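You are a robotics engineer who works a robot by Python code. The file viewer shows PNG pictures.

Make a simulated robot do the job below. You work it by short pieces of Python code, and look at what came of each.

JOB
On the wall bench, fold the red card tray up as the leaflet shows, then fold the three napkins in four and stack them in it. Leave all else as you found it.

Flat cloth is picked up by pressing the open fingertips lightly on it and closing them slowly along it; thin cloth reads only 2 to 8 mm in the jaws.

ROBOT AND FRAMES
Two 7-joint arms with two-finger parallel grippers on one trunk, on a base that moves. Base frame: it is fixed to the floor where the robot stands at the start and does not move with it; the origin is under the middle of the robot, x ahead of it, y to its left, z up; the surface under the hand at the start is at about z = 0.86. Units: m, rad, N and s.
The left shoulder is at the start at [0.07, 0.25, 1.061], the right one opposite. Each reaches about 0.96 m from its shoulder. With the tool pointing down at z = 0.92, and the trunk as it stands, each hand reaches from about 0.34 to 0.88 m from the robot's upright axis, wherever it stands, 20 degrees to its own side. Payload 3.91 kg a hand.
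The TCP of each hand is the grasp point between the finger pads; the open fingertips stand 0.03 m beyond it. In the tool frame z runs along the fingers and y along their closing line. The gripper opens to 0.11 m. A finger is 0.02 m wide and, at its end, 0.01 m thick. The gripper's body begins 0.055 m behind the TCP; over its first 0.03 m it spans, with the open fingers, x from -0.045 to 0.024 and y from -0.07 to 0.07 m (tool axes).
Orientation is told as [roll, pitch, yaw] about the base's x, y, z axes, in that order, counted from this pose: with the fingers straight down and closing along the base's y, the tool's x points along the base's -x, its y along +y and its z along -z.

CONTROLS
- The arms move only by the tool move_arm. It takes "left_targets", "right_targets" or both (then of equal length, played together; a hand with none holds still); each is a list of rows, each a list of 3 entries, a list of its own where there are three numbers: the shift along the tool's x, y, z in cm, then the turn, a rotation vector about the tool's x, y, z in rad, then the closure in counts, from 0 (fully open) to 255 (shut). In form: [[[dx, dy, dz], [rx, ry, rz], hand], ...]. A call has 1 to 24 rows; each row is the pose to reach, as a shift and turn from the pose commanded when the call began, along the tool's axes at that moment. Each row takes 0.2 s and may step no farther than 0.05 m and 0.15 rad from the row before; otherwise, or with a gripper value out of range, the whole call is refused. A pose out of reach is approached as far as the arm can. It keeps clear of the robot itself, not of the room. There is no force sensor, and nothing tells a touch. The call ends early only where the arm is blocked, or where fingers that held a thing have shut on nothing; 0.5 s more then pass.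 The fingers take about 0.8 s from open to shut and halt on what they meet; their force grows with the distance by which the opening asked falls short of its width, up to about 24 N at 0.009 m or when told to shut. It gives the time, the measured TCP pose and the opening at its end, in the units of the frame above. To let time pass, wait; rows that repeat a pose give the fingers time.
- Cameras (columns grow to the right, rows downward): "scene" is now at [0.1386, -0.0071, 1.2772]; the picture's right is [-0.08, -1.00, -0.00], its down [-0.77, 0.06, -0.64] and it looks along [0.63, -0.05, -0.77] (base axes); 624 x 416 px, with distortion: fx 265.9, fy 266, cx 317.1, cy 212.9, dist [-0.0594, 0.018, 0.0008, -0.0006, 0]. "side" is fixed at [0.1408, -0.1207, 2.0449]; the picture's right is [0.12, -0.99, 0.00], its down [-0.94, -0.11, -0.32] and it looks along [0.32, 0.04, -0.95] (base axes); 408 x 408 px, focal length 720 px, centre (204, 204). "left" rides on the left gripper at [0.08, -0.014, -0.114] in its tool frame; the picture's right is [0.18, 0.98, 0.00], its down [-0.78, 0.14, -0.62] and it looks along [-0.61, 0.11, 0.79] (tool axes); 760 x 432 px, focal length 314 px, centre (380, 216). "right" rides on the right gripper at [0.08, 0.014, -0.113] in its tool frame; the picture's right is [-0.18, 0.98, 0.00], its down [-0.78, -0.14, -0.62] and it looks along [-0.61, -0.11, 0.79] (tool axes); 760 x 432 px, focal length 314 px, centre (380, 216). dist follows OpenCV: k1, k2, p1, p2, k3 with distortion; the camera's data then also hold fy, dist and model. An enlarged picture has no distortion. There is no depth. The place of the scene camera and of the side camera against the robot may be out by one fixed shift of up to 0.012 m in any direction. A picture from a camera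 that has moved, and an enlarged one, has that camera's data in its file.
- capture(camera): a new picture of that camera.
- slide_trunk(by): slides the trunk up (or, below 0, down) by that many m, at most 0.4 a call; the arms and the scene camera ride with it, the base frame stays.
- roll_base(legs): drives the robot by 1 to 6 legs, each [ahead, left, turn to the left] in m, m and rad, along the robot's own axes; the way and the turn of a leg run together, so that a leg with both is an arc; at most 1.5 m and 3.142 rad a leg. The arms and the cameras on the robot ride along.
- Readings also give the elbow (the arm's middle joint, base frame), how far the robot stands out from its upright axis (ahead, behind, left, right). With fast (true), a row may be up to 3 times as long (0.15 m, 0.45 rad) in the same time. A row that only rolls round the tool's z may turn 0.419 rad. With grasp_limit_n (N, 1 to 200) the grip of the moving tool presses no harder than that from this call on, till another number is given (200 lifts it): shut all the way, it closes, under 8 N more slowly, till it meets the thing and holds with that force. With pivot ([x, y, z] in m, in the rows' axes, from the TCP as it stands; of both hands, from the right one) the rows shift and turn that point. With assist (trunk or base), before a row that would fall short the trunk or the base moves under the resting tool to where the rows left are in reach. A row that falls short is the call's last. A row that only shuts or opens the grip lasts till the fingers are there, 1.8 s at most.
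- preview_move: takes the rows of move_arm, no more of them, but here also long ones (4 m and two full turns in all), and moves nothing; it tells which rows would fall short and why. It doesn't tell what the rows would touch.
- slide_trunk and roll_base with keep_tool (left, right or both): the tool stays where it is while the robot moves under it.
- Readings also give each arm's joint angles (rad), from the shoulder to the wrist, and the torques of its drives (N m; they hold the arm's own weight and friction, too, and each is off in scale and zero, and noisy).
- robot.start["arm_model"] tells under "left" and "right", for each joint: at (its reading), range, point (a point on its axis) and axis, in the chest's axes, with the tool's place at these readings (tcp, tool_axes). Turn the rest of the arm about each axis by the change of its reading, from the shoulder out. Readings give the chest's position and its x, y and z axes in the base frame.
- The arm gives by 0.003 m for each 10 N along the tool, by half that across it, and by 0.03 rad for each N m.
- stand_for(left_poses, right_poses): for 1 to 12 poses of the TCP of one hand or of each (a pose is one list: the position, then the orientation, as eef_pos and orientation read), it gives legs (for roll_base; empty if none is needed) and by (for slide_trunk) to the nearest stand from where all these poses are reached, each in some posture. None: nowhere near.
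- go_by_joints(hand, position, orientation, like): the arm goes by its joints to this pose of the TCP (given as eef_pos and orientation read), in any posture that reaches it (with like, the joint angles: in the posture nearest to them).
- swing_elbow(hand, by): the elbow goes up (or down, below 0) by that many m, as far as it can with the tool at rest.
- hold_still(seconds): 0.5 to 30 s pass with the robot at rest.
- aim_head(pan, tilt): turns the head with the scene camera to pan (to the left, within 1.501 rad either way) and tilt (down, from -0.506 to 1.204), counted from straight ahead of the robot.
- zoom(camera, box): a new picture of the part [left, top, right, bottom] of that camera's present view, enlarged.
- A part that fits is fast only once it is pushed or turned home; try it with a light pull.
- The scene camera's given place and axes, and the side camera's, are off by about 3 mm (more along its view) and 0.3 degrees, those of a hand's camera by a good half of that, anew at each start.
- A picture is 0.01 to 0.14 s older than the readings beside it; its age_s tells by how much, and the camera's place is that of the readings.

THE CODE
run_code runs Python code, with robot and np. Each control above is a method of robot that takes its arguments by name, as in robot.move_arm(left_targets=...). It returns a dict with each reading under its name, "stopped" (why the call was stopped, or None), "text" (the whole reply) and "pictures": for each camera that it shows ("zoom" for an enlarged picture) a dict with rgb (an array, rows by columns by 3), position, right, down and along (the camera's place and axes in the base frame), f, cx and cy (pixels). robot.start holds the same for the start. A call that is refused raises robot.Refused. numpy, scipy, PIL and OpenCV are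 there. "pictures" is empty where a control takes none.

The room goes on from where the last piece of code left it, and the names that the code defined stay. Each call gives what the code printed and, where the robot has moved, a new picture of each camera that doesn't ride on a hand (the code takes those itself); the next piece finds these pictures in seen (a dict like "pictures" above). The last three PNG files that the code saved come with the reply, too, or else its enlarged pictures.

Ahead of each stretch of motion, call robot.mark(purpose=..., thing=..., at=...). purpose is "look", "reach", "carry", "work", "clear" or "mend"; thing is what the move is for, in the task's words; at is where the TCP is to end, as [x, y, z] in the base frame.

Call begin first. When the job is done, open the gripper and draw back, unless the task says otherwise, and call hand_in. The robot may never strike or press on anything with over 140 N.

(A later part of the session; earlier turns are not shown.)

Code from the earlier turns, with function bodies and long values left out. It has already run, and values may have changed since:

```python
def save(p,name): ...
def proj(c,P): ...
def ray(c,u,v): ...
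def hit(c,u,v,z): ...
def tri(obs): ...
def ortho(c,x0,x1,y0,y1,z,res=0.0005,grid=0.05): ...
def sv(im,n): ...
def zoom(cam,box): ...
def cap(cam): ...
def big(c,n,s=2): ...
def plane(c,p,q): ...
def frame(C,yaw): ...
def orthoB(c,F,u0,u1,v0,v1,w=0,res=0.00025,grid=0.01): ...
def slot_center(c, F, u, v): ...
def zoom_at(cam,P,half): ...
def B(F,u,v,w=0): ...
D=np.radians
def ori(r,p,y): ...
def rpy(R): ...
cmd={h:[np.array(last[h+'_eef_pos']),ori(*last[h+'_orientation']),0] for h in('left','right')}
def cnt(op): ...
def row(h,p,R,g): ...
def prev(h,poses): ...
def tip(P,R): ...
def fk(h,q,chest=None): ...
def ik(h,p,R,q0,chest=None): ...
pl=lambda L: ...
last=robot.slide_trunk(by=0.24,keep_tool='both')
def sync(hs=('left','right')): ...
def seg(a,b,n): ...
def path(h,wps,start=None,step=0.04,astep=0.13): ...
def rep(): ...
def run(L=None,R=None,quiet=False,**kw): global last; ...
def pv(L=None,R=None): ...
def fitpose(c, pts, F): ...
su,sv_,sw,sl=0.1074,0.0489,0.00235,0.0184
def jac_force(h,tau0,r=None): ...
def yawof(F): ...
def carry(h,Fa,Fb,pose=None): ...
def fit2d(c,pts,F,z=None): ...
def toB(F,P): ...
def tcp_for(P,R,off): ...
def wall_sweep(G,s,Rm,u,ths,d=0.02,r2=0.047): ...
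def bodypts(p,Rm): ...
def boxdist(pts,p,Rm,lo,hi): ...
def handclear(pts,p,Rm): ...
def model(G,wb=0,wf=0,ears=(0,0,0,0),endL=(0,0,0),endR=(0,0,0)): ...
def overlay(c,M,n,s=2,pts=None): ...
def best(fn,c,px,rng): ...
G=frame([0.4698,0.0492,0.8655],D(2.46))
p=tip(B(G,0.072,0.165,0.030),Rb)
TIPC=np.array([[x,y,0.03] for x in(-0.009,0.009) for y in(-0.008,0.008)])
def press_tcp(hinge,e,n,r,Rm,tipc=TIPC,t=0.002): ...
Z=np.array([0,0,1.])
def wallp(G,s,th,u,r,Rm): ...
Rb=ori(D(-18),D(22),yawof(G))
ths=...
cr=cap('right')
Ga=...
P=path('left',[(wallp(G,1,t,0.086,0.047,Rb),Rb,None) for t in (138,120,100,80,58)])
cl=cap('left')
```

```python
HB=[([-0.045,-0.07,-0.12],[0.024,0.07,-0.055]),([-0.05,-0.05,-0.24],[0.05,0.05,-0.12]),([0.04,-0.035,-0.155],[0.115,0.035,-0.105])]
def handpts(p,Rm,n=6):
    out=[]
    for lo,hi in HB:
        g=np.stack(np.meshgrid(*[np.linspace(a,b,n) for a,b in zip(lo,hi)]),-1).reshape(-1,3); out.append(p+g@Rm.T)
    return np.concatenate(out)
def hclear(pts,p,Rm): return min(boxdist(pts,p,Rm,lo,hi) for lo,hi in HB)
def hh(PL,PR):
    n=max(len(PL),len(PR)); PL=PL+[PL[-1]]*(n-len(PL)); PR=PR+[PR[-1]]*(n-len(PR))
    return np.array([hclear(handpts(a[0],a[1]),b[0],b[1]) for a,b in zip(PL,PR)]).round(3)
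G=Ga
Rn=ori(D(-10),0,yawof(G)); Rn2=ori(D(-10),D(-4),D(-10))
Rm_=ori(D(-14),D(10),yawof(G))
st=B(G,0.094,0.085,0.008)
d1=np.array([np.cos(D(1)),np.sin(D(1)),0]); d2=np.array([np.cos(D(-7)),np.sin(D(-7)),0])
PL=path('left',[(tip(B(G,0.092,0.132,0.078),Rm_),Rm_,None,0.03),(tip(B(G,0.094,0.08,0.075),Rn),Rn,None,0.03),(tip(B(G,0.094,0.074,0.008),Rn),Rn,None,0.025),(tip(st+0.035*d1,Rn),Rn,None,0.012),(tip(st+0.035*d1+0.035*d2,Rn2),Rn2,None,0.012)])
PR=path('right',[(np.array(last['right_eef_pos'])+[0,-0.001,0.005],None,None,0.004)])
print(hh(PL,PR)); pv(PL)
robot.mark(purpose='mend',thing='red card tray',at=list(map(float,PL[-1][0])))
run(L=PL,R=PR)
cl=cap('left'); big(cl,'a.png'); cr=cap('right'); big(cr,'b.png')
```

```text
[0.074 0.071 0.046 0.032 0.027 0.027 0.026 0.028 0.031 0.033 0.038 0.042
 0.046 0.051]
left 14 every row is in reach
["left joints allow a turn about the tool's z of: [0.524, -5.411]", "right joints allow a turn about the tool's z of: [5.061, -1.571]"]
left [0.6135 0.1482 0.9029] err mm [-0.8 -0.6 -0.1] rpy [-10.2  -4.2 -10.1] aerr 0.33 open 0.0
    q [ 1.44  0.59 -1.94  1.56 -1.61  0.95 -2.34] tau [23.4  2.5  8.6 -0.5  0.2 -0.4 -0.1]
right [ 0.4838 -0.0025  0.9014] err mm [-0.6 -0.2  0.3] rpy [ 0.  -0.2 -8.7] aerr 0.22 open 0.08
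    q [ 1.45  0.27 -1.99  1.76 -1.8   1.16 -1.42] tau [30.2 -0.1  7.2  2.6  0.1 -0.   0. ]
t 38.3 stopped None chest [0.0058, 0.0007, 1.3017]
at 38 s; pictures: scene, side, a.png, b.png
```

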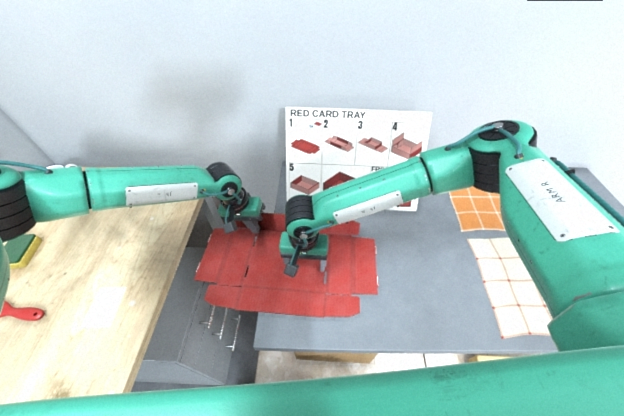

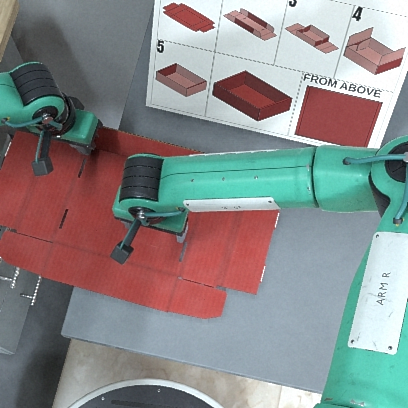

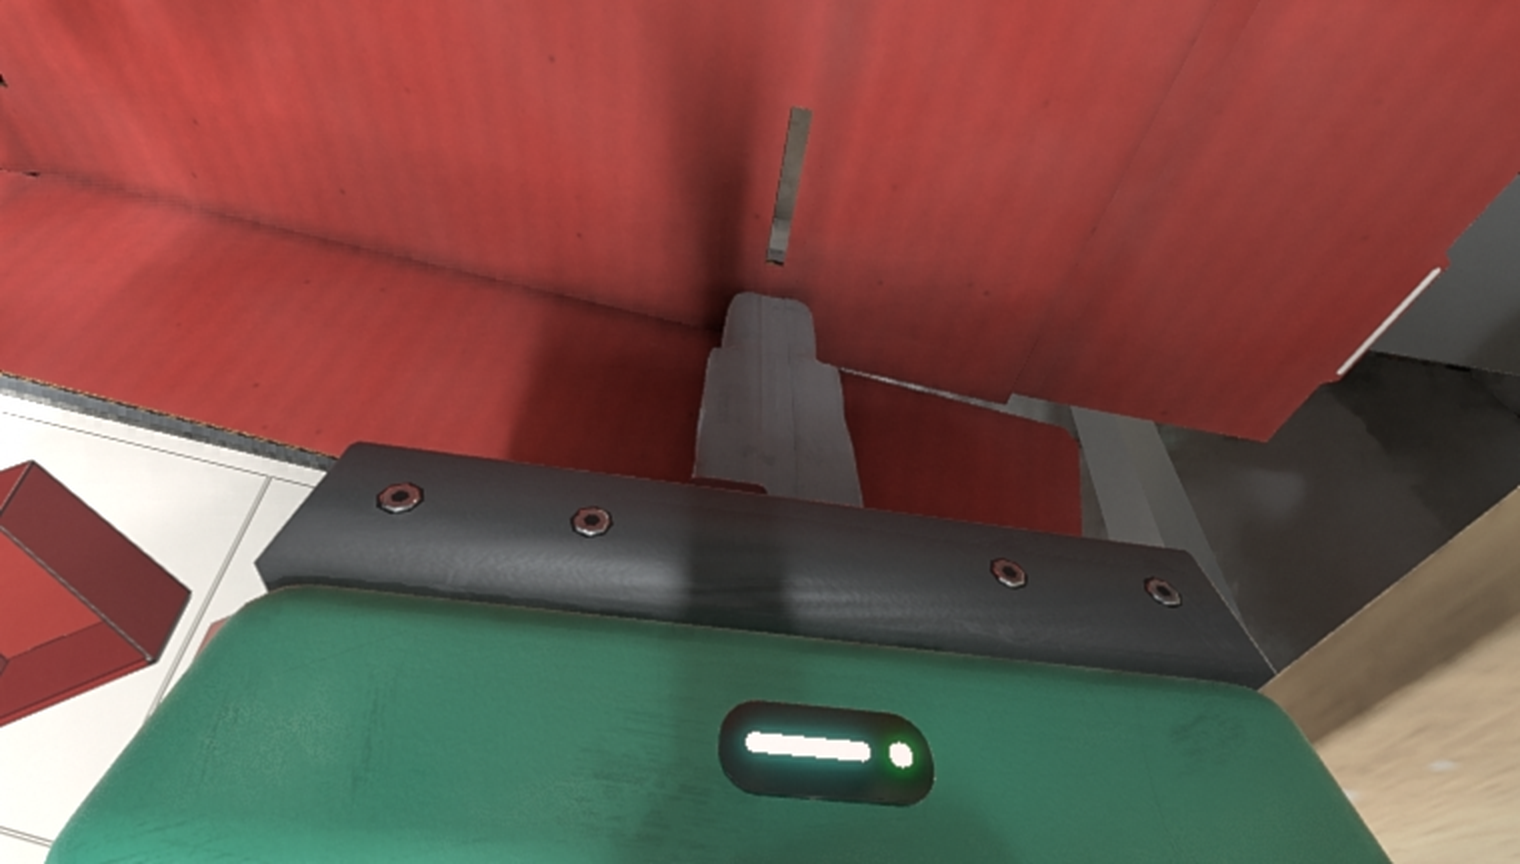

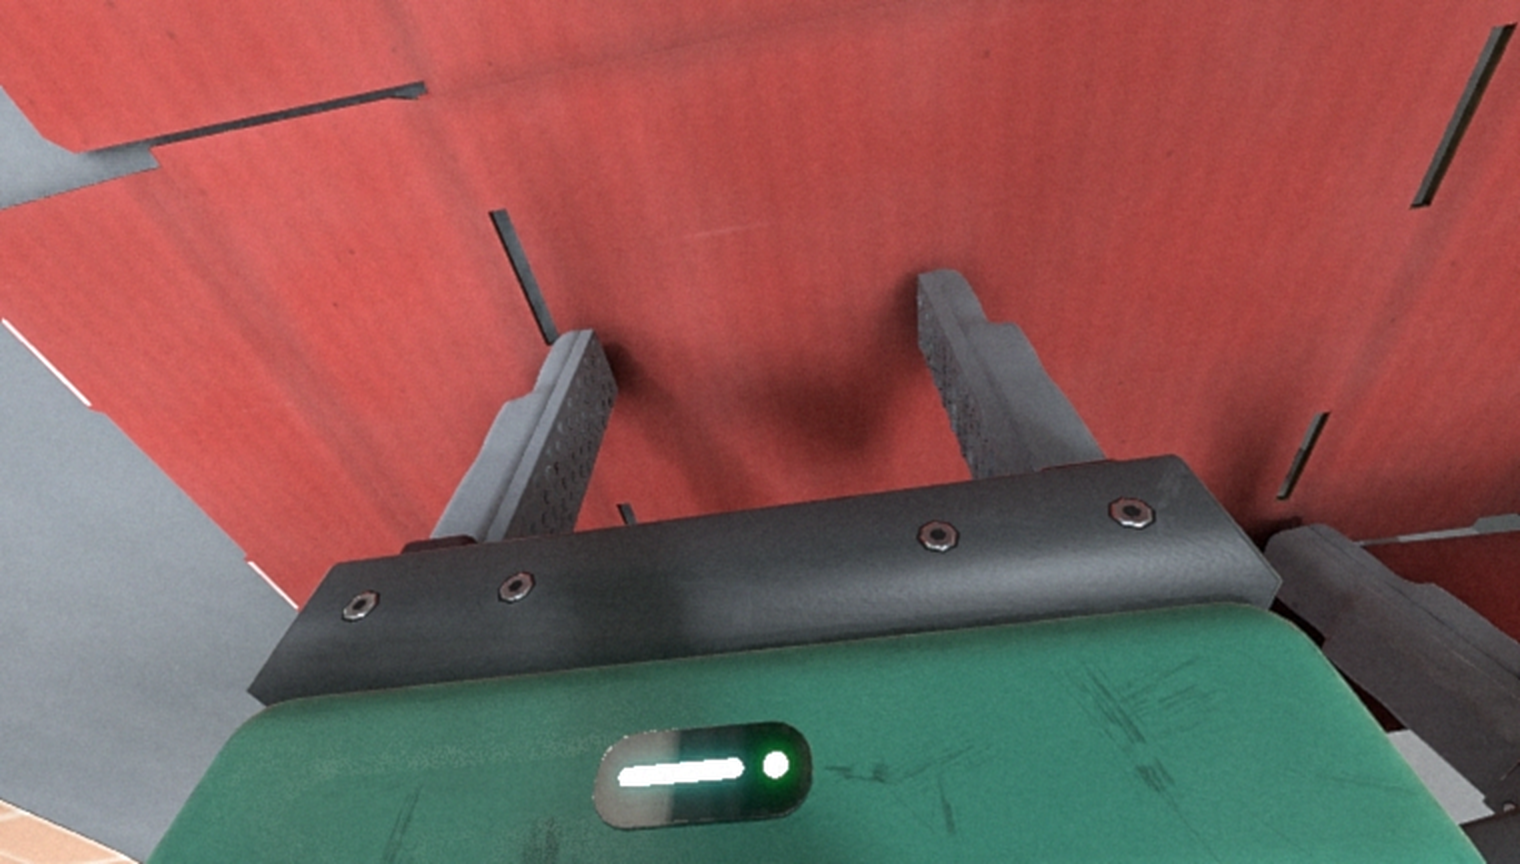

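```python
Fa=frame([0.51,0.045,0.866],D(-11))
Gl=fit2d(cl,[(su,sv_-sl,0,801/2,108/2),(su,sv_+sl,0,775/2,264/2),(0.2455,0.087,0,1266/2,442/2),(0.178,0.094,0,1006/2,404/2),(-0.112,0.0935,0,38/2,174/2)],Fa)
Gr=fit2d(cr,[(-su,-sv_-sl,0,498/2,211/2),(-su,sv_-sl,0,623/2,504/2),(su,-sv_-sl,0,1505/2,25/2),(su,-sv_+sl,0,1420/2,208/2),(su,sv_-sl,0,1322/2,413/2),(su,sv_+sl,0,1282/2,498/2)],Fa)
G=frame([Gl[0][0],Gl[0][1],0.866],(yawof(Gl)+yawof(Gr))/2)
BE=(np.array([0.675,0.0935,0.864]),np.array([0.3666,0.1253,0.864]))
print('bench edge',toB(G,BE[0]).round(3),toB(G,BE[1]).round(3))
for rl,pt in((-10,-24),(-10,-27),(0,-24)):
    Rf=ori(D(rl),D(pt),yawof(G))
    print(rl,pt,prev('left',[(tip(B(G,0.085,-0.175,0.03),Rf),Rf),(tip(B(G,0.085,-0.17,-0.015),Rf),Rf),(tip(B(G,0.085,-0.152,-0.024),Rf),Rf),(tip(B(G,0.085,-0.07,0.04),Rf),Rf)])[:250])
```

```text
fit [0.5137 0.0499 0.8637] -9.26 res [ 0.5 -1.6 -0.6 -1.5 -0.1  1.8 -0.6  1.1  0.8  0.7]
fit [0.5172 0.0437 0.8651] -8.96 res [-0.2  0.3  0.3 -0.7  0.   0.  -0.3 -0.4  0.5 -0.4 -0.2  1.2]
bench edge [ 0.069  0.152 -0.002] [ 0.051 -0.157 -0.002]
-10 -24 every row is in reach
-10 -27 left hand would fall short: row 2 (row 2: joint 5 at its end (1 is at the shoulder); short by 0.009 m and 0.0 rad; another posture of the arm reaches the last pose; with assist the robot looks for a place from which the rows are in reach)
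0 -24 every row is in reach
at 38 s; pictures: scene, side
```

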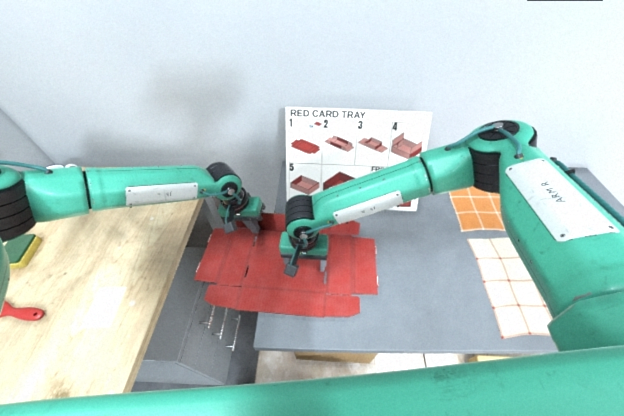

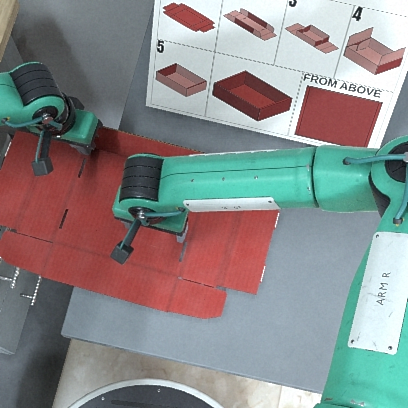

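```python
Gr=frame([Gr[0][0],Gr[0][1],0.8662],yawof(G))
Rv=ori(0,0,yawof(G)); Rf=ori(D(-6),D(-24),yawof(G))
PR=path('right',[(tip(B(Gr,-0.048,0.01,0.005),Rv),Rv,None,0.012),(tip(B(Gr,-0.048,0.01,-0.009),Rv),Rv,None,0.004)])
PL=path('left',[(tip(B(G,0.10,0.05,0.03),Rn2),Rn2,None,0.02),(tip(B(G,0.086,-0.176,0.025),Rf),Rf,None,0.035)])
print(hh(PL,PR)); pv(PL)
robot.mark(purpose='reach',thing='red card tray, near long wall',at=list(map(float,PL[-1][0])))
run(L=PL,R=PR)
cl=cap('left'); overlay(cl,model(G,wb=73),'a.png')
```

```text
[0.038 0.033 0.029 0.026 0.023 0.025 0.047 0.05  0.058 0.084]
left 10 every row is in reach
["left joints allow a turn about the tool's z of: [1.92, -5.411]", "right joints allow a turn about the tool's z of: [5.236, -1.396]"]
left [0.3412 0.1675 0.9176] err mm [-0.8 -0.2 -0.7] rpy [ -6.  -24.1  -9.3] aerr 0.19 open 0.0
    q [ 1.25  0.88 -2.12  2.48 -2.8   1.23 -1.42] tau [12.   3.9  4.3  4.6 -0.  -0.3 -0.2]
right [ 0.5187 -0.0053  0.8962] err mm [-0.8 -0.1  9. ] rpy [-0.2 -0.2 -9.1] aerr 0.29 open 0.0803
    q [ 1.44  0.26 -1.97  1.65 -1.75  1.15 -1.53] tau [18.9 -0.5  2.2  0.1 -0.4 -0.6  0.1]
t 41.2 stopped None chest [0.002, 0.0006, 1.2995]
at 41 s; pictures: scene, side, a.png
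```

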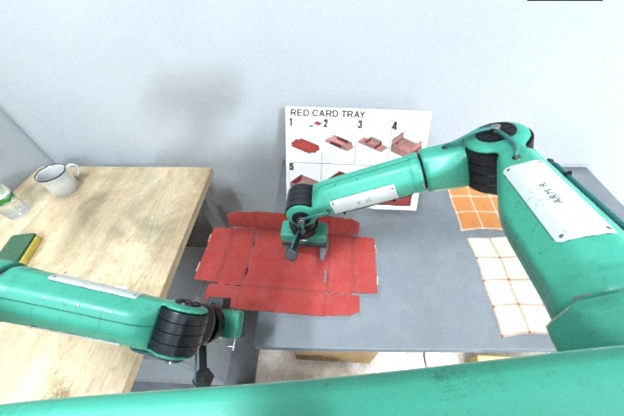

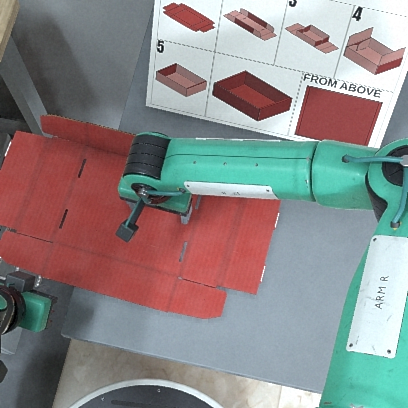

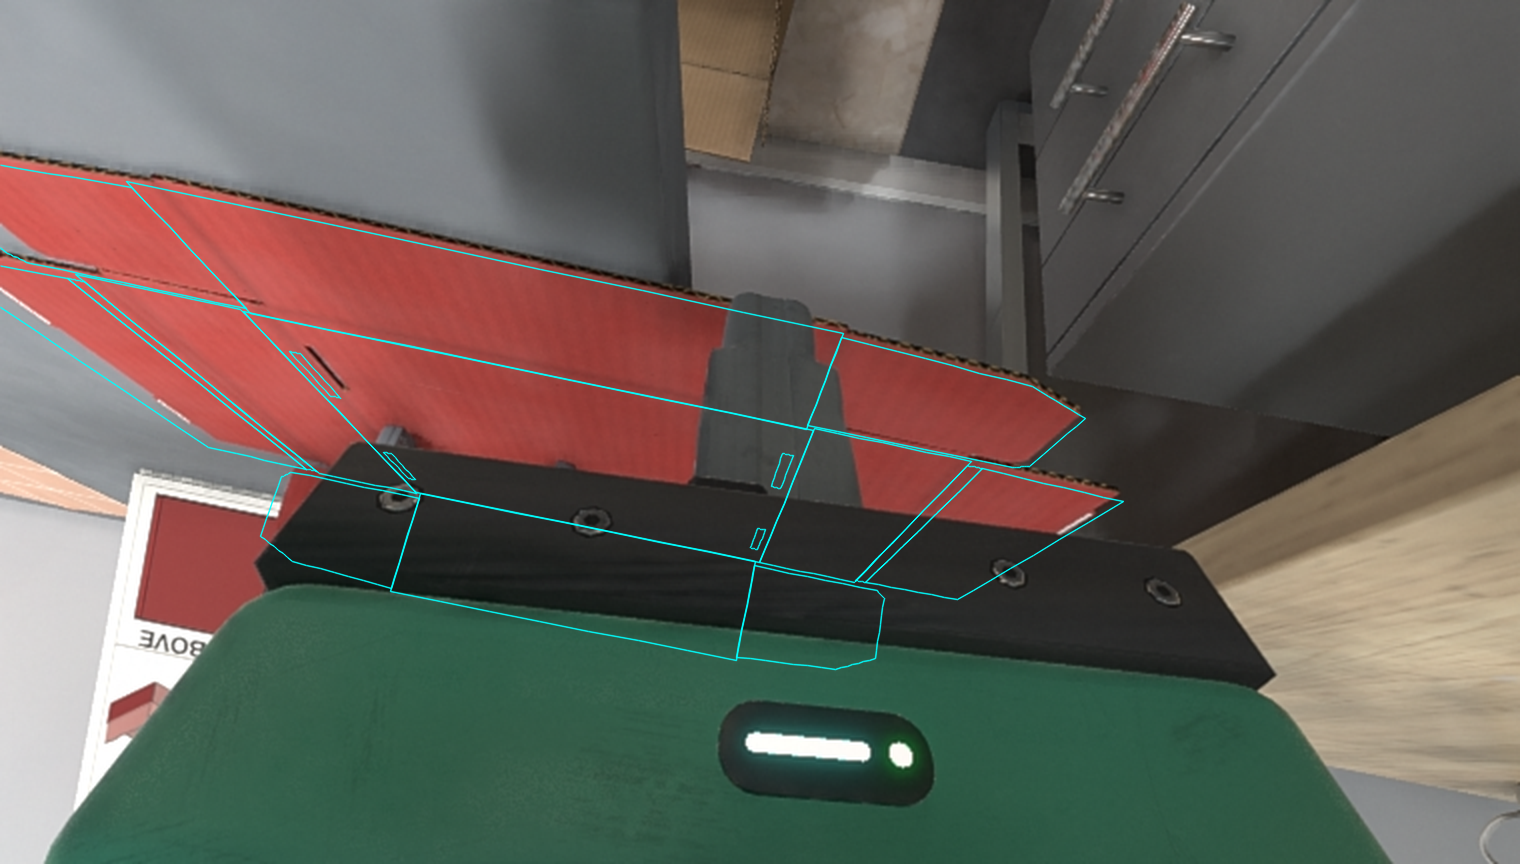

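```python
Gf=fit2d(cl,[(0.111,-0.1555,0,846/2,329/2),(-0.111,-0.1555,0,152/2,180/2),(-su,-sv_-sl,0,309/2,347/2),(-su,-sv_+sl,0,344/2,388/2),(0.2455,-0.087,0,1118/2,493/2),(-0.112,-0.0935,0,263/2,304/2),(-0.247,-0.0345,0,49/2,324/2)],G)
Rf=ori(D(-6),D(-23),yawof(Gf))
S=wall_sweep(Gf,-1,Rf,0.084,D(np.array([0,10,22,34,46,58])),d=0.018)
S+=[wallp(Gf,-1,t,0.08,r,Rf) for t,r in((70,0.047),(82,0.049),(94,0.05),(106,0.05),(118,0.05),(128,0.05),(136,0.05))]
pre=[tip(B(Gf,0.085,-0.173,0.0),Rf),tip(B(Gf,0.084,-0.168,-0.017),Rf)]
PL=path('left',[(pre[0],Rf,None,0.014),(pre[1],Rf,None,0.012)]+[(p,Rf,None) for p in S])
print(hh(PL,[tuple(cmd['right'])])); 
t=robot.preview_move(left_targets=[row('left',p,Rm,255) for p,Rm,g in PL])['text']; print(t)
if t.startswith('every'):
    robot.mark(purpose='work',thing='red card tray, near long wall',at=list(map(float,PL[-1][0])))
    run(L=PL)
    cl=cap('left'); overlay(cl,model(Gf,wb=73,wf=138),'a.png'); cr=cap('right'); overlay(cr,model(Gr,wb=73,wf=138),'b.png')
```

```text
fit [0.5176 0.05   0.8601] -9.45 res [ 0.3 -0.4 -0.1 -1.  -0.6 -0.5  1.2  1.1 -0.7  0.4 -0.2  0.6  0.1  0.4]
[0.082 0.082 0.083 0.084 0.085 0.078 0.074 0.067 0.059 0.052 0.047 0.04
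 0.038 0.038 0.037 0.036 0.035 0.032]
every row is in reach
["left joints allow a turn about the tool's z of: [1.92, -5.585]"]
left [0.4527 0.1428 0.9221] err mm [-1.3  0.9  0.8] rpy [ -6.1 -22.8  -9.2] aerr 0.33 open 0.0
    q [ 1.39  0.77 -2.02  2.22 -2.48  1.07 -1.58] tau [18.   1.4  8.8  2.4 -0.7 -0.5 -0.1]
right [ 0.5196 -0.0044  0.8963] err mm [0.1 0.8 9.1] rpy [-0.2 -0.3 -9.7] aerr 0.66 open 0.0803
    q [ 1.44  0.26 -1.97  1.65 -1.75  1.15 -1.52] tau [18.3 -0.9  1.9  1.5 -0.1 -0.4 -0.2]
t 45.2 stopped None chest [0.0023, 0.0011, 1.2997]
at 45 s; pictures: scene, side, a.png, b.png
```

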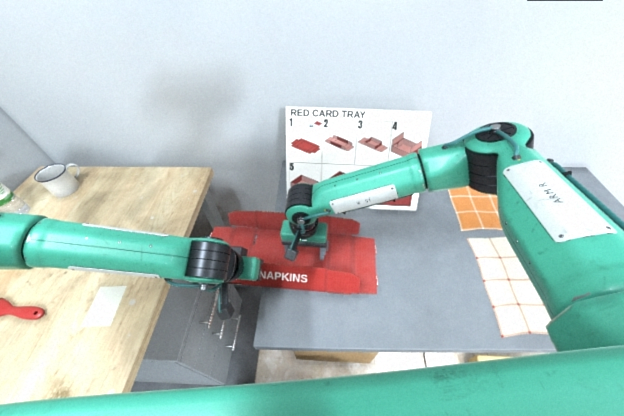

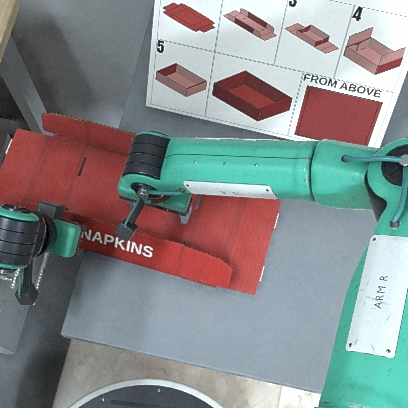

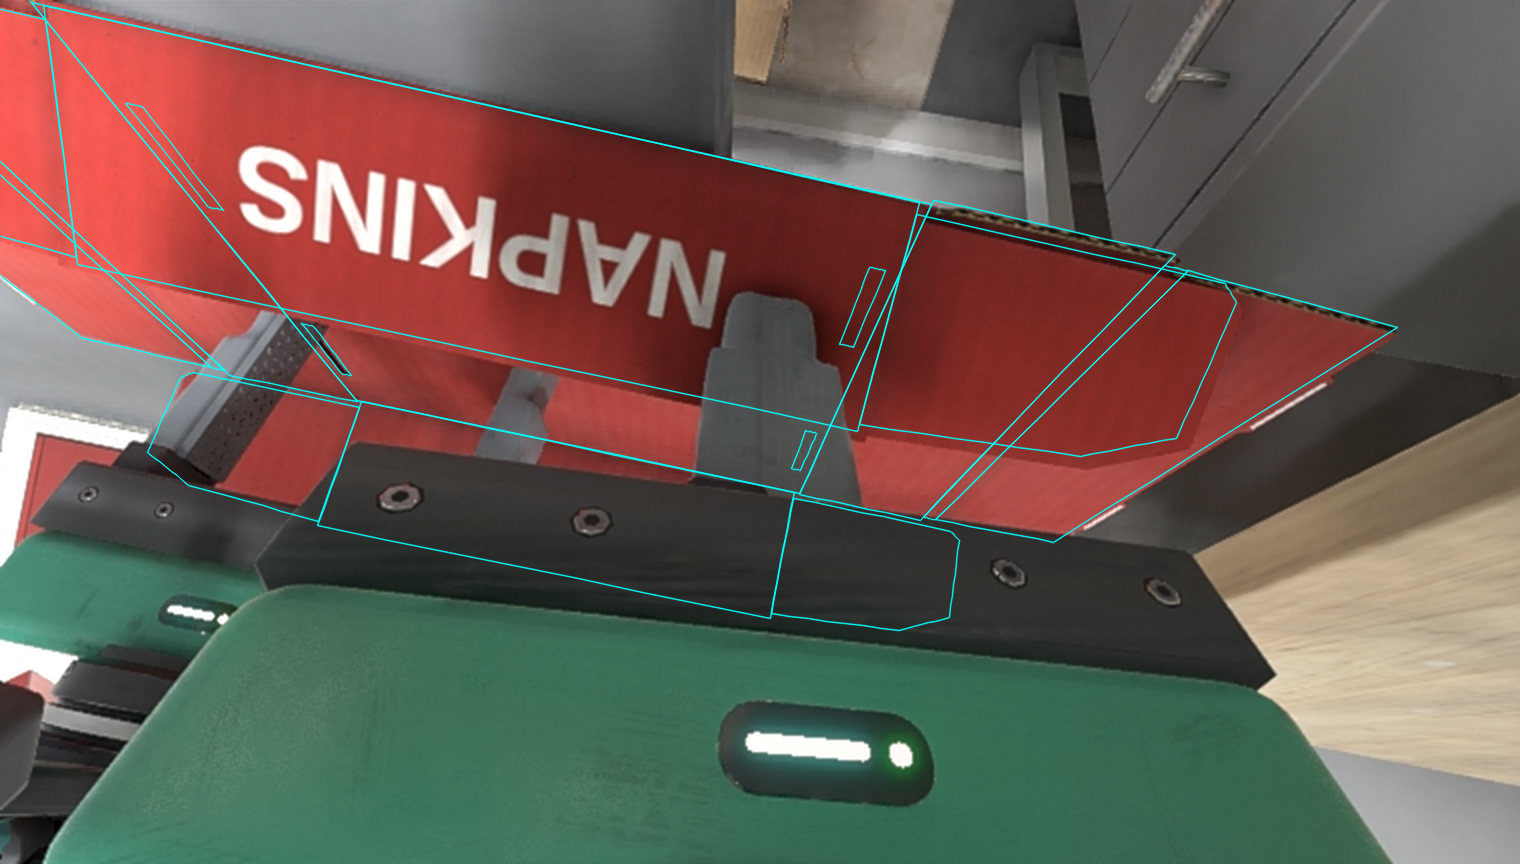

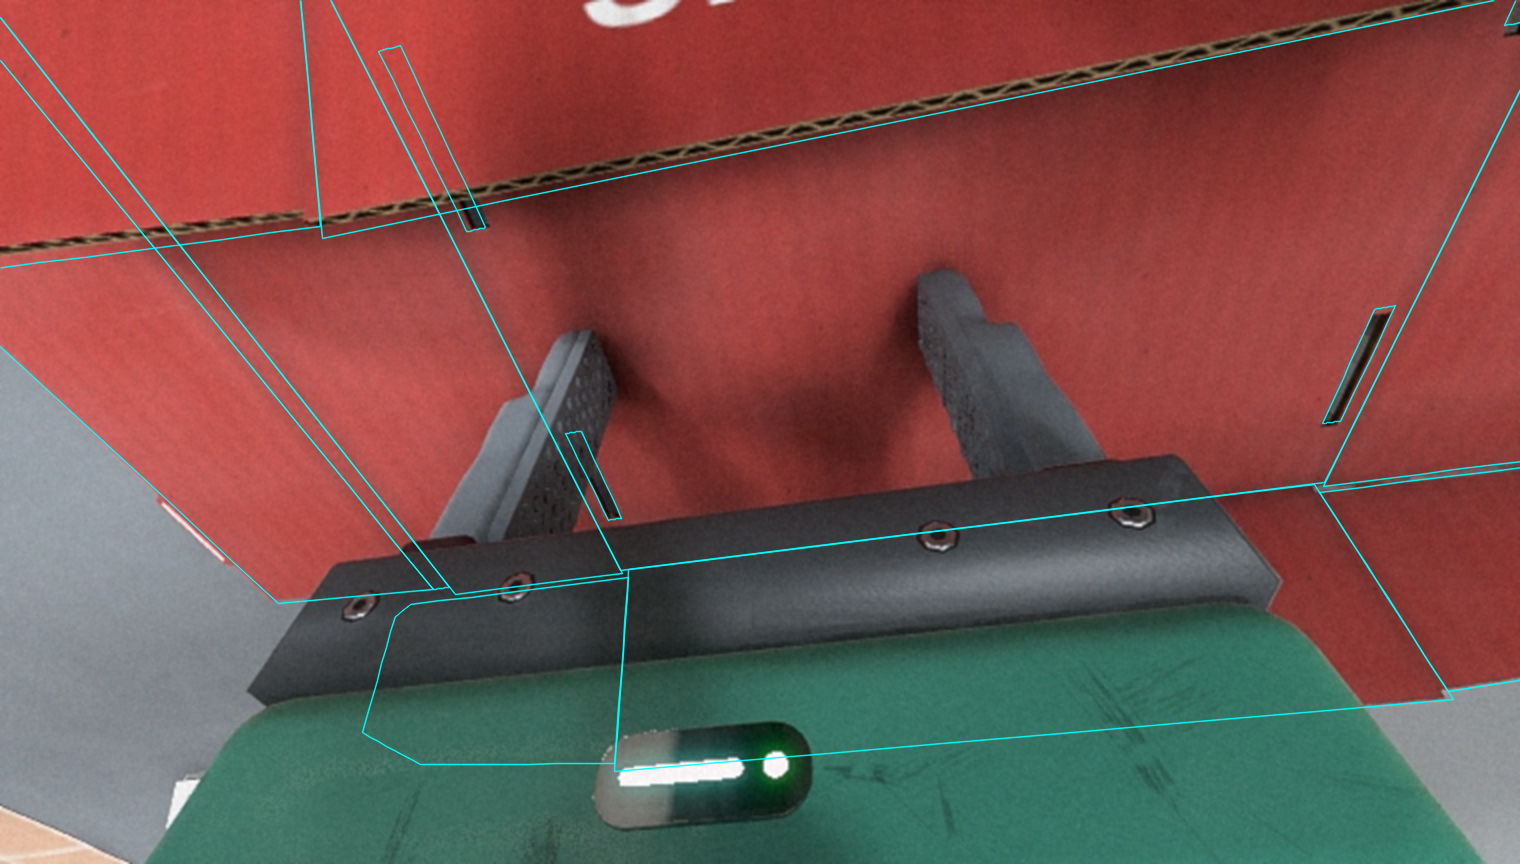

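```python
def earp(G,a,s,ph,Rm,thw=72,l=0.06,t=0.03):
    th=D(thw); ph=D(ph); U=a*G[1]
    e=s*np.cos(th)*G[2]+np.sin(th)*Z; n=-s*np.sin(th)*G[2]+np.cos(th)*Z
    d=U*np.cos(ph)+n*np.sin(ph); m=U*np.sin(ph)-n*np.cos(ph)
    return press_tcp(B(G,a*0.111,s*0.0925)+t*e,d,m,l,Rm)
G=frame([0.5165,0.05,0.862],D(-9.4))
Re=ori(D(-22),D(-16),yawof(G)); Rfe=ori(D(-12),D(-20),yawof(G))
W=[(wallp(Gf,-1,141,0.08,0.05,Rf),Rf,None)]+[(wallp(Gf,-1,t,u,0.048,Rf),Rf,None) for t,u in((120,0.08),(95,0.082))]+[(wallp(Gf,-1,66,0.10,0.044,Rfe),Rfe,None)]
W+=[(earp(G,1,-1,-10,Re),Re,None,0.035)]
PL1=path('left',W)
PL2=path('left',[(earp(G,1,-1,p,Re),Re,None) for p in (8,26,44,62,80,98,116,132,146,156,163)],start=PL1[-1])
print(hh(PL1+PL2,[tuple(cmd['right'])])); pv(PL1+PL2)
robot.mark(purpose='work',thing='red card tray, near left ear',at=list(map(float,PL2[-1][0])))
run(L=PL1+PL2)
cl=cap('left'); overlay(cl,model(G,wb=73,wf=68,ears=(0,160,0,0)),'a.png'); cr=cap('right'); overlay(cr,model(Gr,wb=73,wf=68,ears=(0,160,0,0)),'b.png')
```

```text
[0.031 0.036 0.04  0.07  0.097 0.125 0.151 0.148 0.138 0.123 0.105 0.086
 0.066 0.049 0.039 0.039 0.038 0.038]
left 18 every row is in reach
["left joints allow a turn about the tool's z of: [1.745, -6.109]"]
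left [0.4476 0.1337 0.9241] err mm [-0.4  0.1  0.4] rpy [-22.  -16.1  -9.4] aerr 0.1 open 0.0
    q [ 1.42  0.86 -2.03  2.16 -2.21  0.72 -1.82] tau [15.9  3.3  7.4  3.2  0.2 -0.7 -0.2]
right [ 0.5196 -0.0044  0.8963] err mm [0.1 0.8 9.1] rpy [-0.2 -0.3 -9.6] aerr 0.62 open 0.0803
    q [ 1.44  0.26 -1.97  1.65 -1.75  1.15 -1.52] tau [17.7 -1.2  2.   0.7 -0.1 -0.3 -0.2]
t 49.2 stopped None chest [0.0029, 0.0009, 1.2997]
at 49 s; pictures: scene, side, a.png, b.png
```

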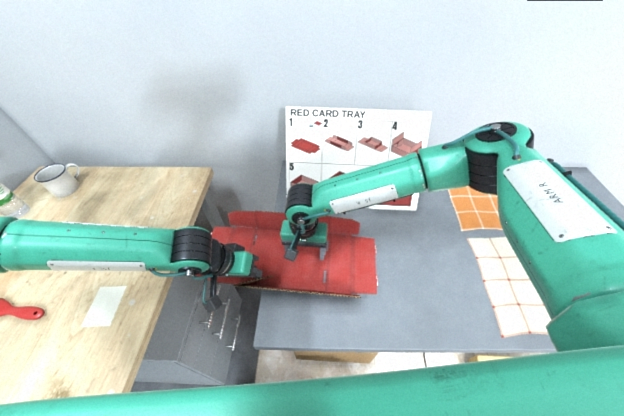

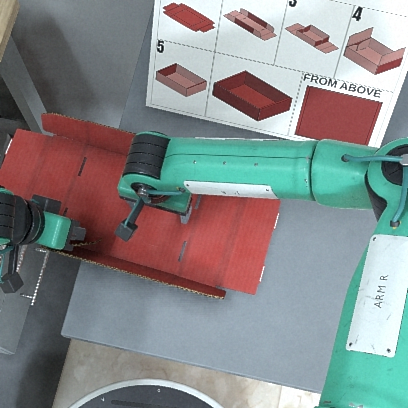

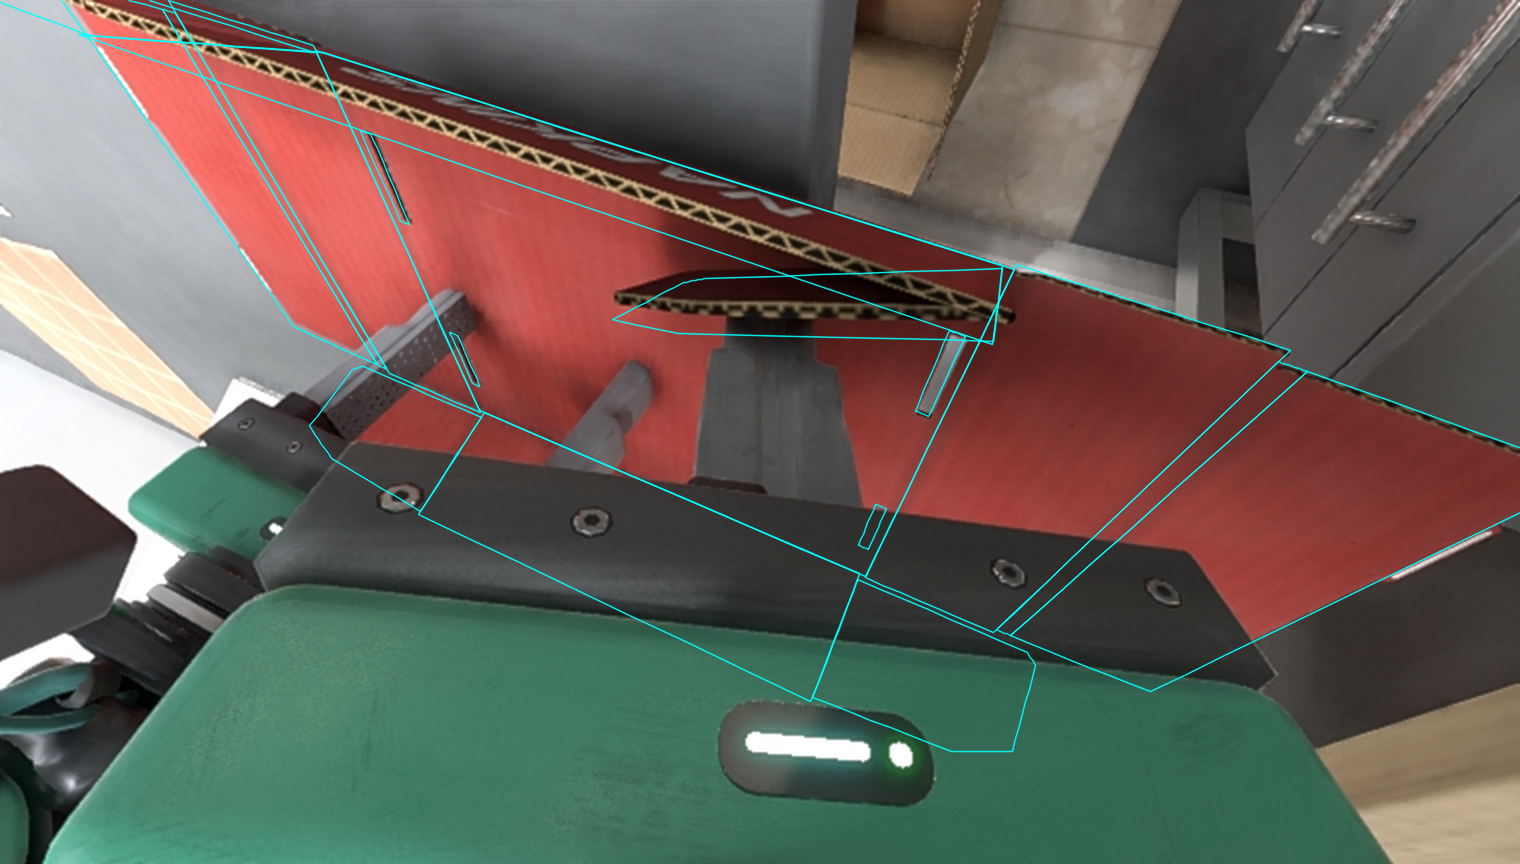

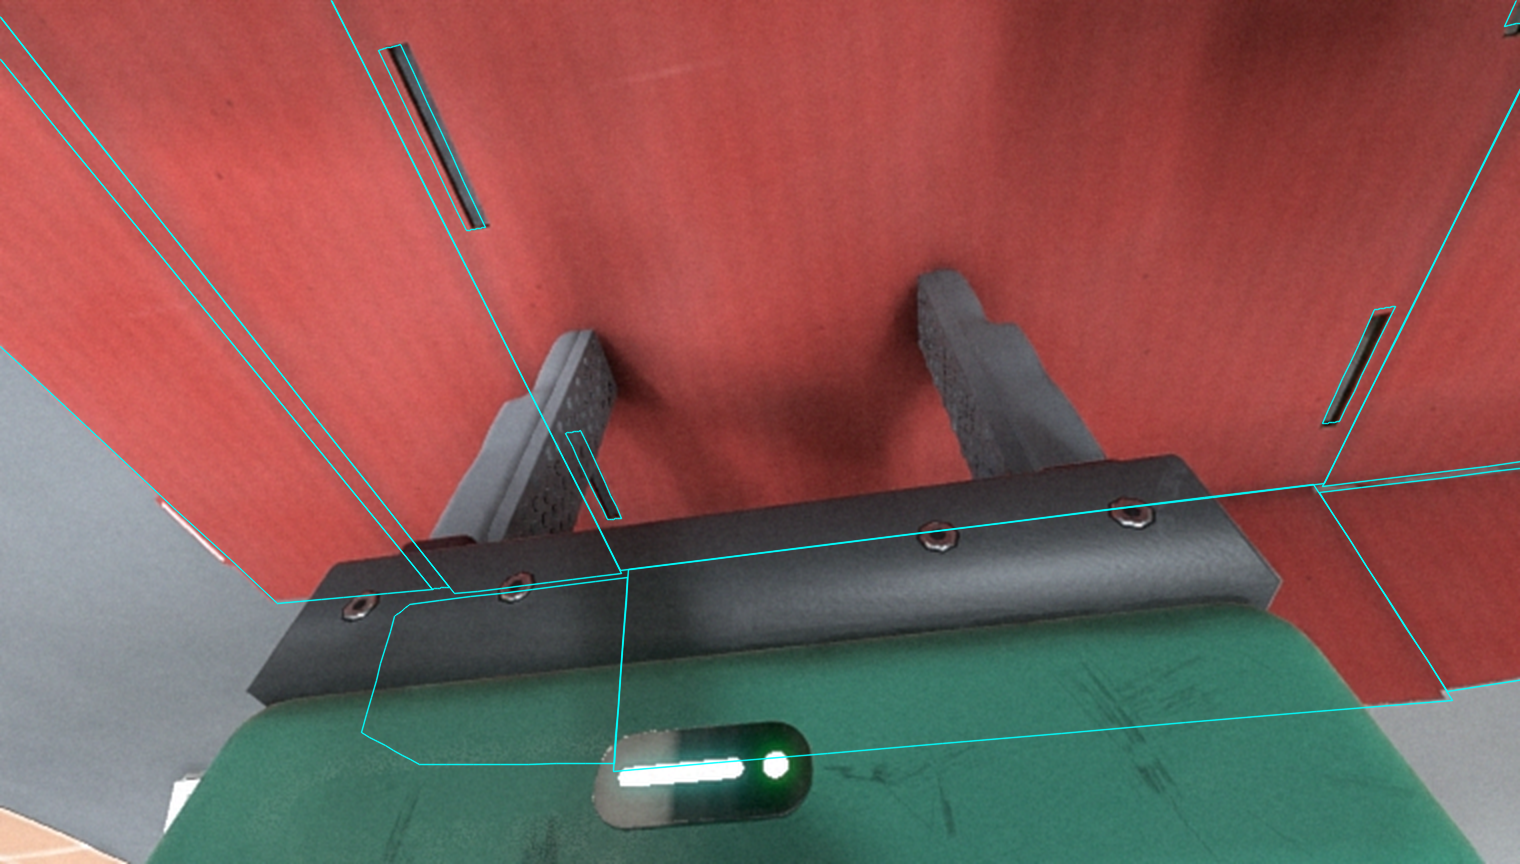

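```python
G2=frame([0.5145,0.05,0.863],D(-9.3))
Re1=ori(D(-22),D(-8),yawof(G)); Re2=ori(D(-22),D(2),yawof(G)); Re3=ori(D(-20),D(14),yawof(G))
W=[(earp(G,1,-1,140,Re,t=0.036),Re,None),(earp(G,1,-1,115,Re1,t=0.042,l=0.066),Re1,None),(earp(G,1,-1,88,Re1,t=0.05,l=0.074),Re1,None),
   (tip(B(G2,0.15,0.04,0.085),Re2),Re2,None),(tip(B(G2,0.172,0.125,0.08),Re3),Re3,None),(tip(B(G2,0.172,0.135,0.045),Re3),Re3,None,0.025)]
PL1=path('left',W)
PL2=path('left',[(earp(G2,1,1,p,Re3),Re3,None) for p in (-8,10,28,46,64,82,100,117,133,146,156,163)],start=PL1[-1])
print(hh(PL1+PL2,[tuple(cmd['right'])])); pv(PL1+PL2)
robot.mark(purpose='reach',thing='red card tray, far left ear',at=list(map(float,PL1[-1][0])))
run(L=PL1)
cl=cap('left'); overlay(cl,model(G2,wb=73,wf=72,ears=(0,82,0,0)),'a.png'); overlay(zoom('side',[0,90,280,330]),model(frame([0.516,0.05,0.862],D(-9.3)),wb=73,wf=72,ears=(0,82,0,0)),'b.png',3)
```

```text
[0.041 0.041 0.049 0.081 0.09  0.1   0.11  0.116 0.125 0.143 0.142 0.142
 0.131 0.13  0.122 0.109 0.094 0.076 0.058 0.04  0.026 0.017 0.015 0.018]
left 24 every row is in reach
["left joints allow a turn about the tool's z of: [0.175, -6.109]"]
left [0.6838 0.2067 0.9355] err mm [-0.1 -0.2  0.1] rpy [-20.1  13.8  -9.5] aerr 0.24 open 0.0
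    q [ 1.45  0.49 -1.91  1.03 -1.03  1.3  -2.87] tau [27.1  2.8  7.4 -0.5  0.6 -0.2 -0.1]
right [ 0.5196 -0.0044  0.8963] err mm [0.1 0.8 9.1] rpy [-0.2 -0.3 -9.6] aerr 0.62 open 0.0803
    q [ 1.44  0.26 -1.98  1.65 -1.75  1.15 -1.52] tau [17.6  0.2  1.4  1.1 -0.1 -0.3 -0.2]
t 52.2 stopped None chest [0.0039, 0.0008, 1.3008]
at 52 s; pictures: scene, side, a.png, b.png
```

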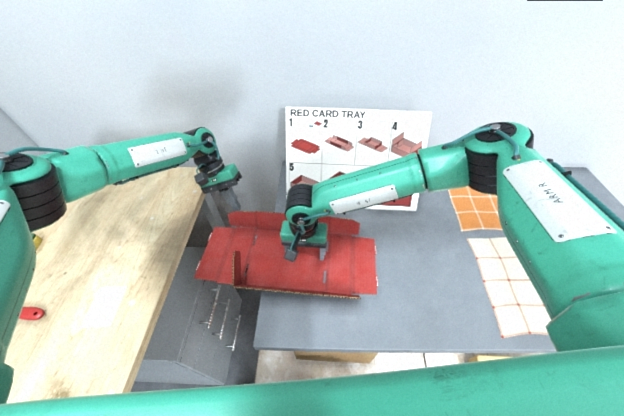

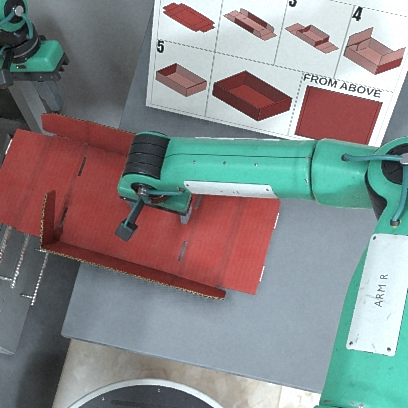

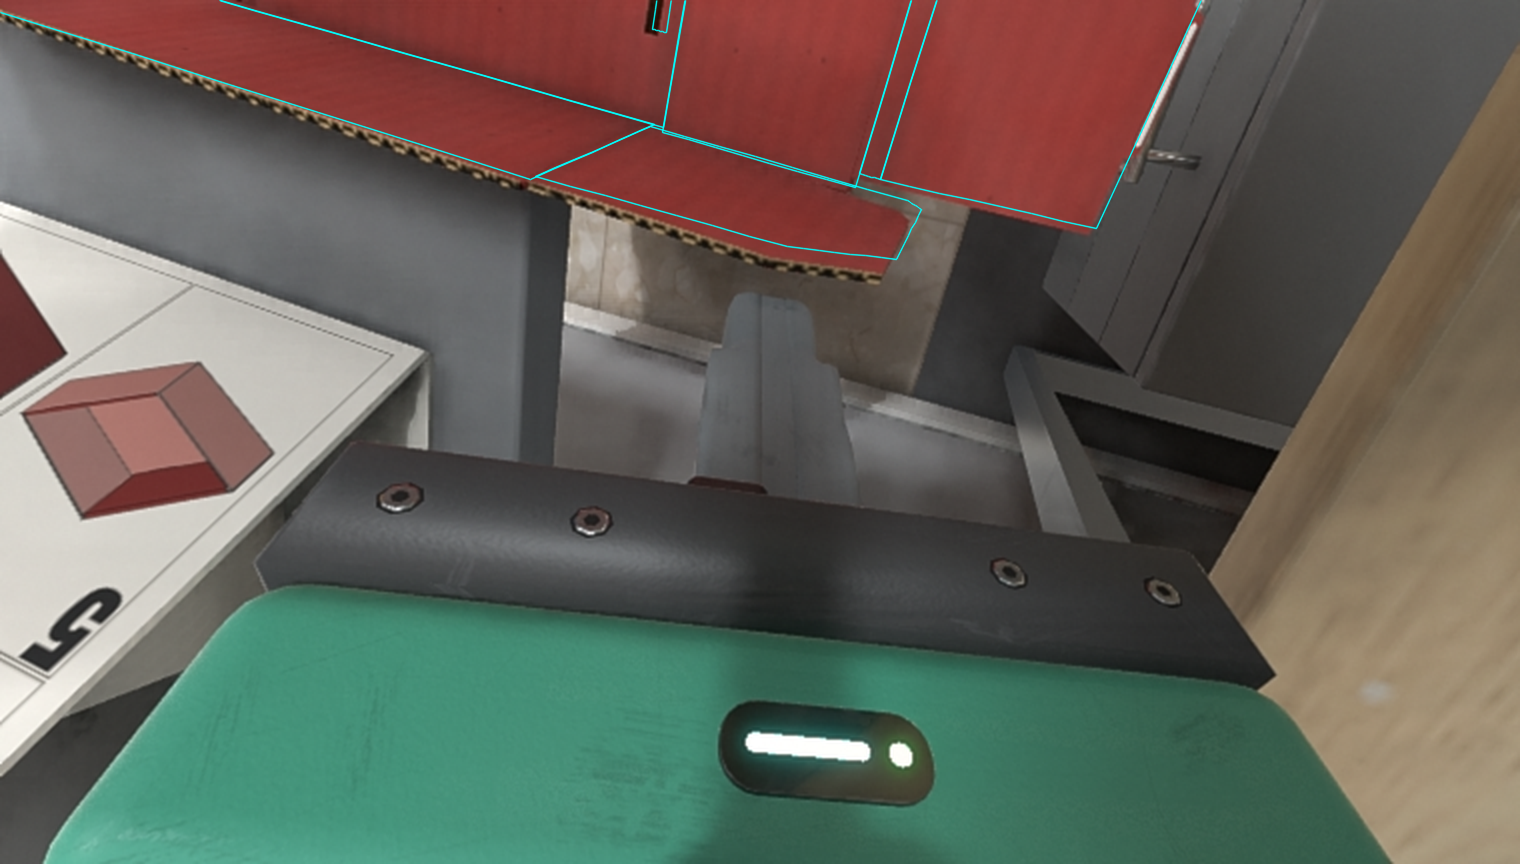

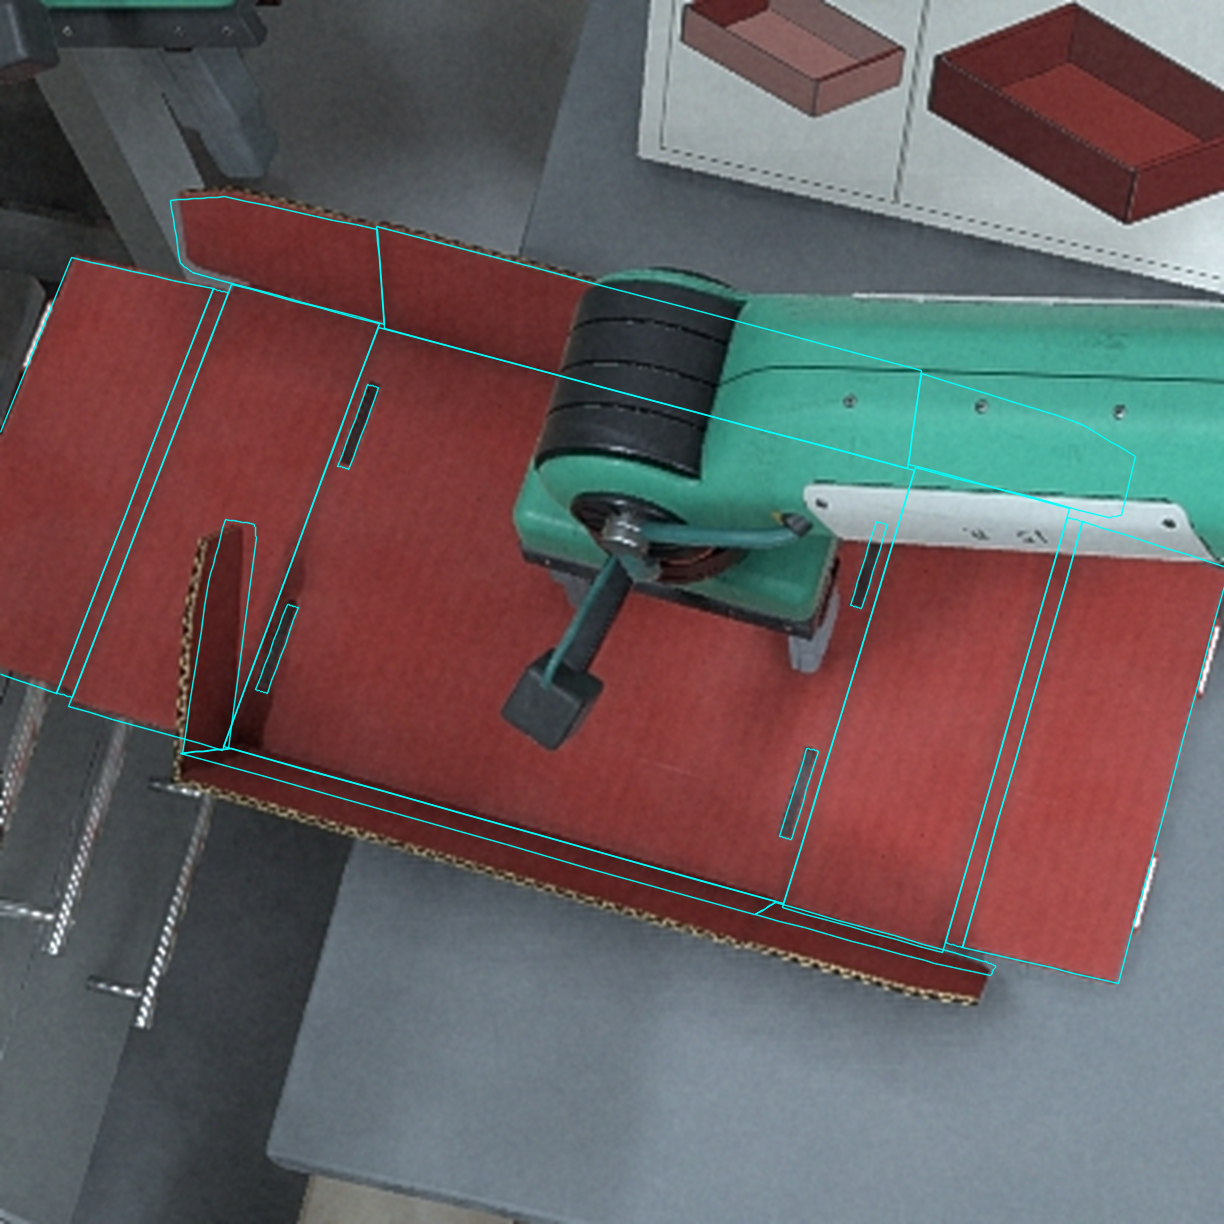

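```python
G2=frame([0.5145,0.0485,0.8645],D(-9.3))
Re4=ori(D(-25),D(9),yawof(G))
W=[(earp(G2,1,1,p,Re3,t=t),Re3,None) for p,t in ((-8,0.03),(10,0.03),(28,0.028),(46,0.025),(64,0.02))]
Re34=ori(D(-23),D(11),yawof(G))
W+=[(earp(G2,1,1,82,Re34,t=0.016),Re34,None)]+[(earp(G2,1,1,p,Re4,t=0.013),Re4,None) for p in (100,117,133,146,157,166)]
PL2=path('left',W)
print(hh(PL2,[tuple(cmd['right'])])); pv(PL2)
robot.mark(purpose='work',thing='red card tray, far left ear',at=list(map(float,PL2[-1][0])))
run(L=PL2)
cl=cap('left'); overlay(cl,model(G2,wb=70,wf=62,ears=(163,76,0,0)),'a.png')
```

```text
[0.13  0.129 0.121 0.108 0.092 0.08  0.065 0.047 0.033 0.024 0.017 0.013]
left 12 every row is in reach
["left joints allow a turn about the tool's z of: [0.349, -5.934]"]
left [0.5998 0.1047 0.9093] err mm [-0.5 -0.7  0.7] rpy [-25.1   9.   -9.6] aerr 0.23 open 0.0
    q [ 1.43  0.52 -1.93  1.41 -1.13  0.98 -2.6 ] tau [23.6  2.9  9.1  0.6  0.5 -0.4  0. ]
right [ 0.5196 -0.0043  0.8963] err mm [0.1 0.9 9.1] rpy [-0.2 -0.3 -9.5] aerr 0.52 open 0.0803
    q [ 1.44  0.26 -1.98  1.65 -1.75  1.15 -1.52] tau [17.8 -0.1  1.4  0.7 -0.2 -0.2 -0.2]
t 55.1 stopped None chest [0.0037, 0.0007, 1.301]
at 55 s; pictures: scene, side, a.png
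```

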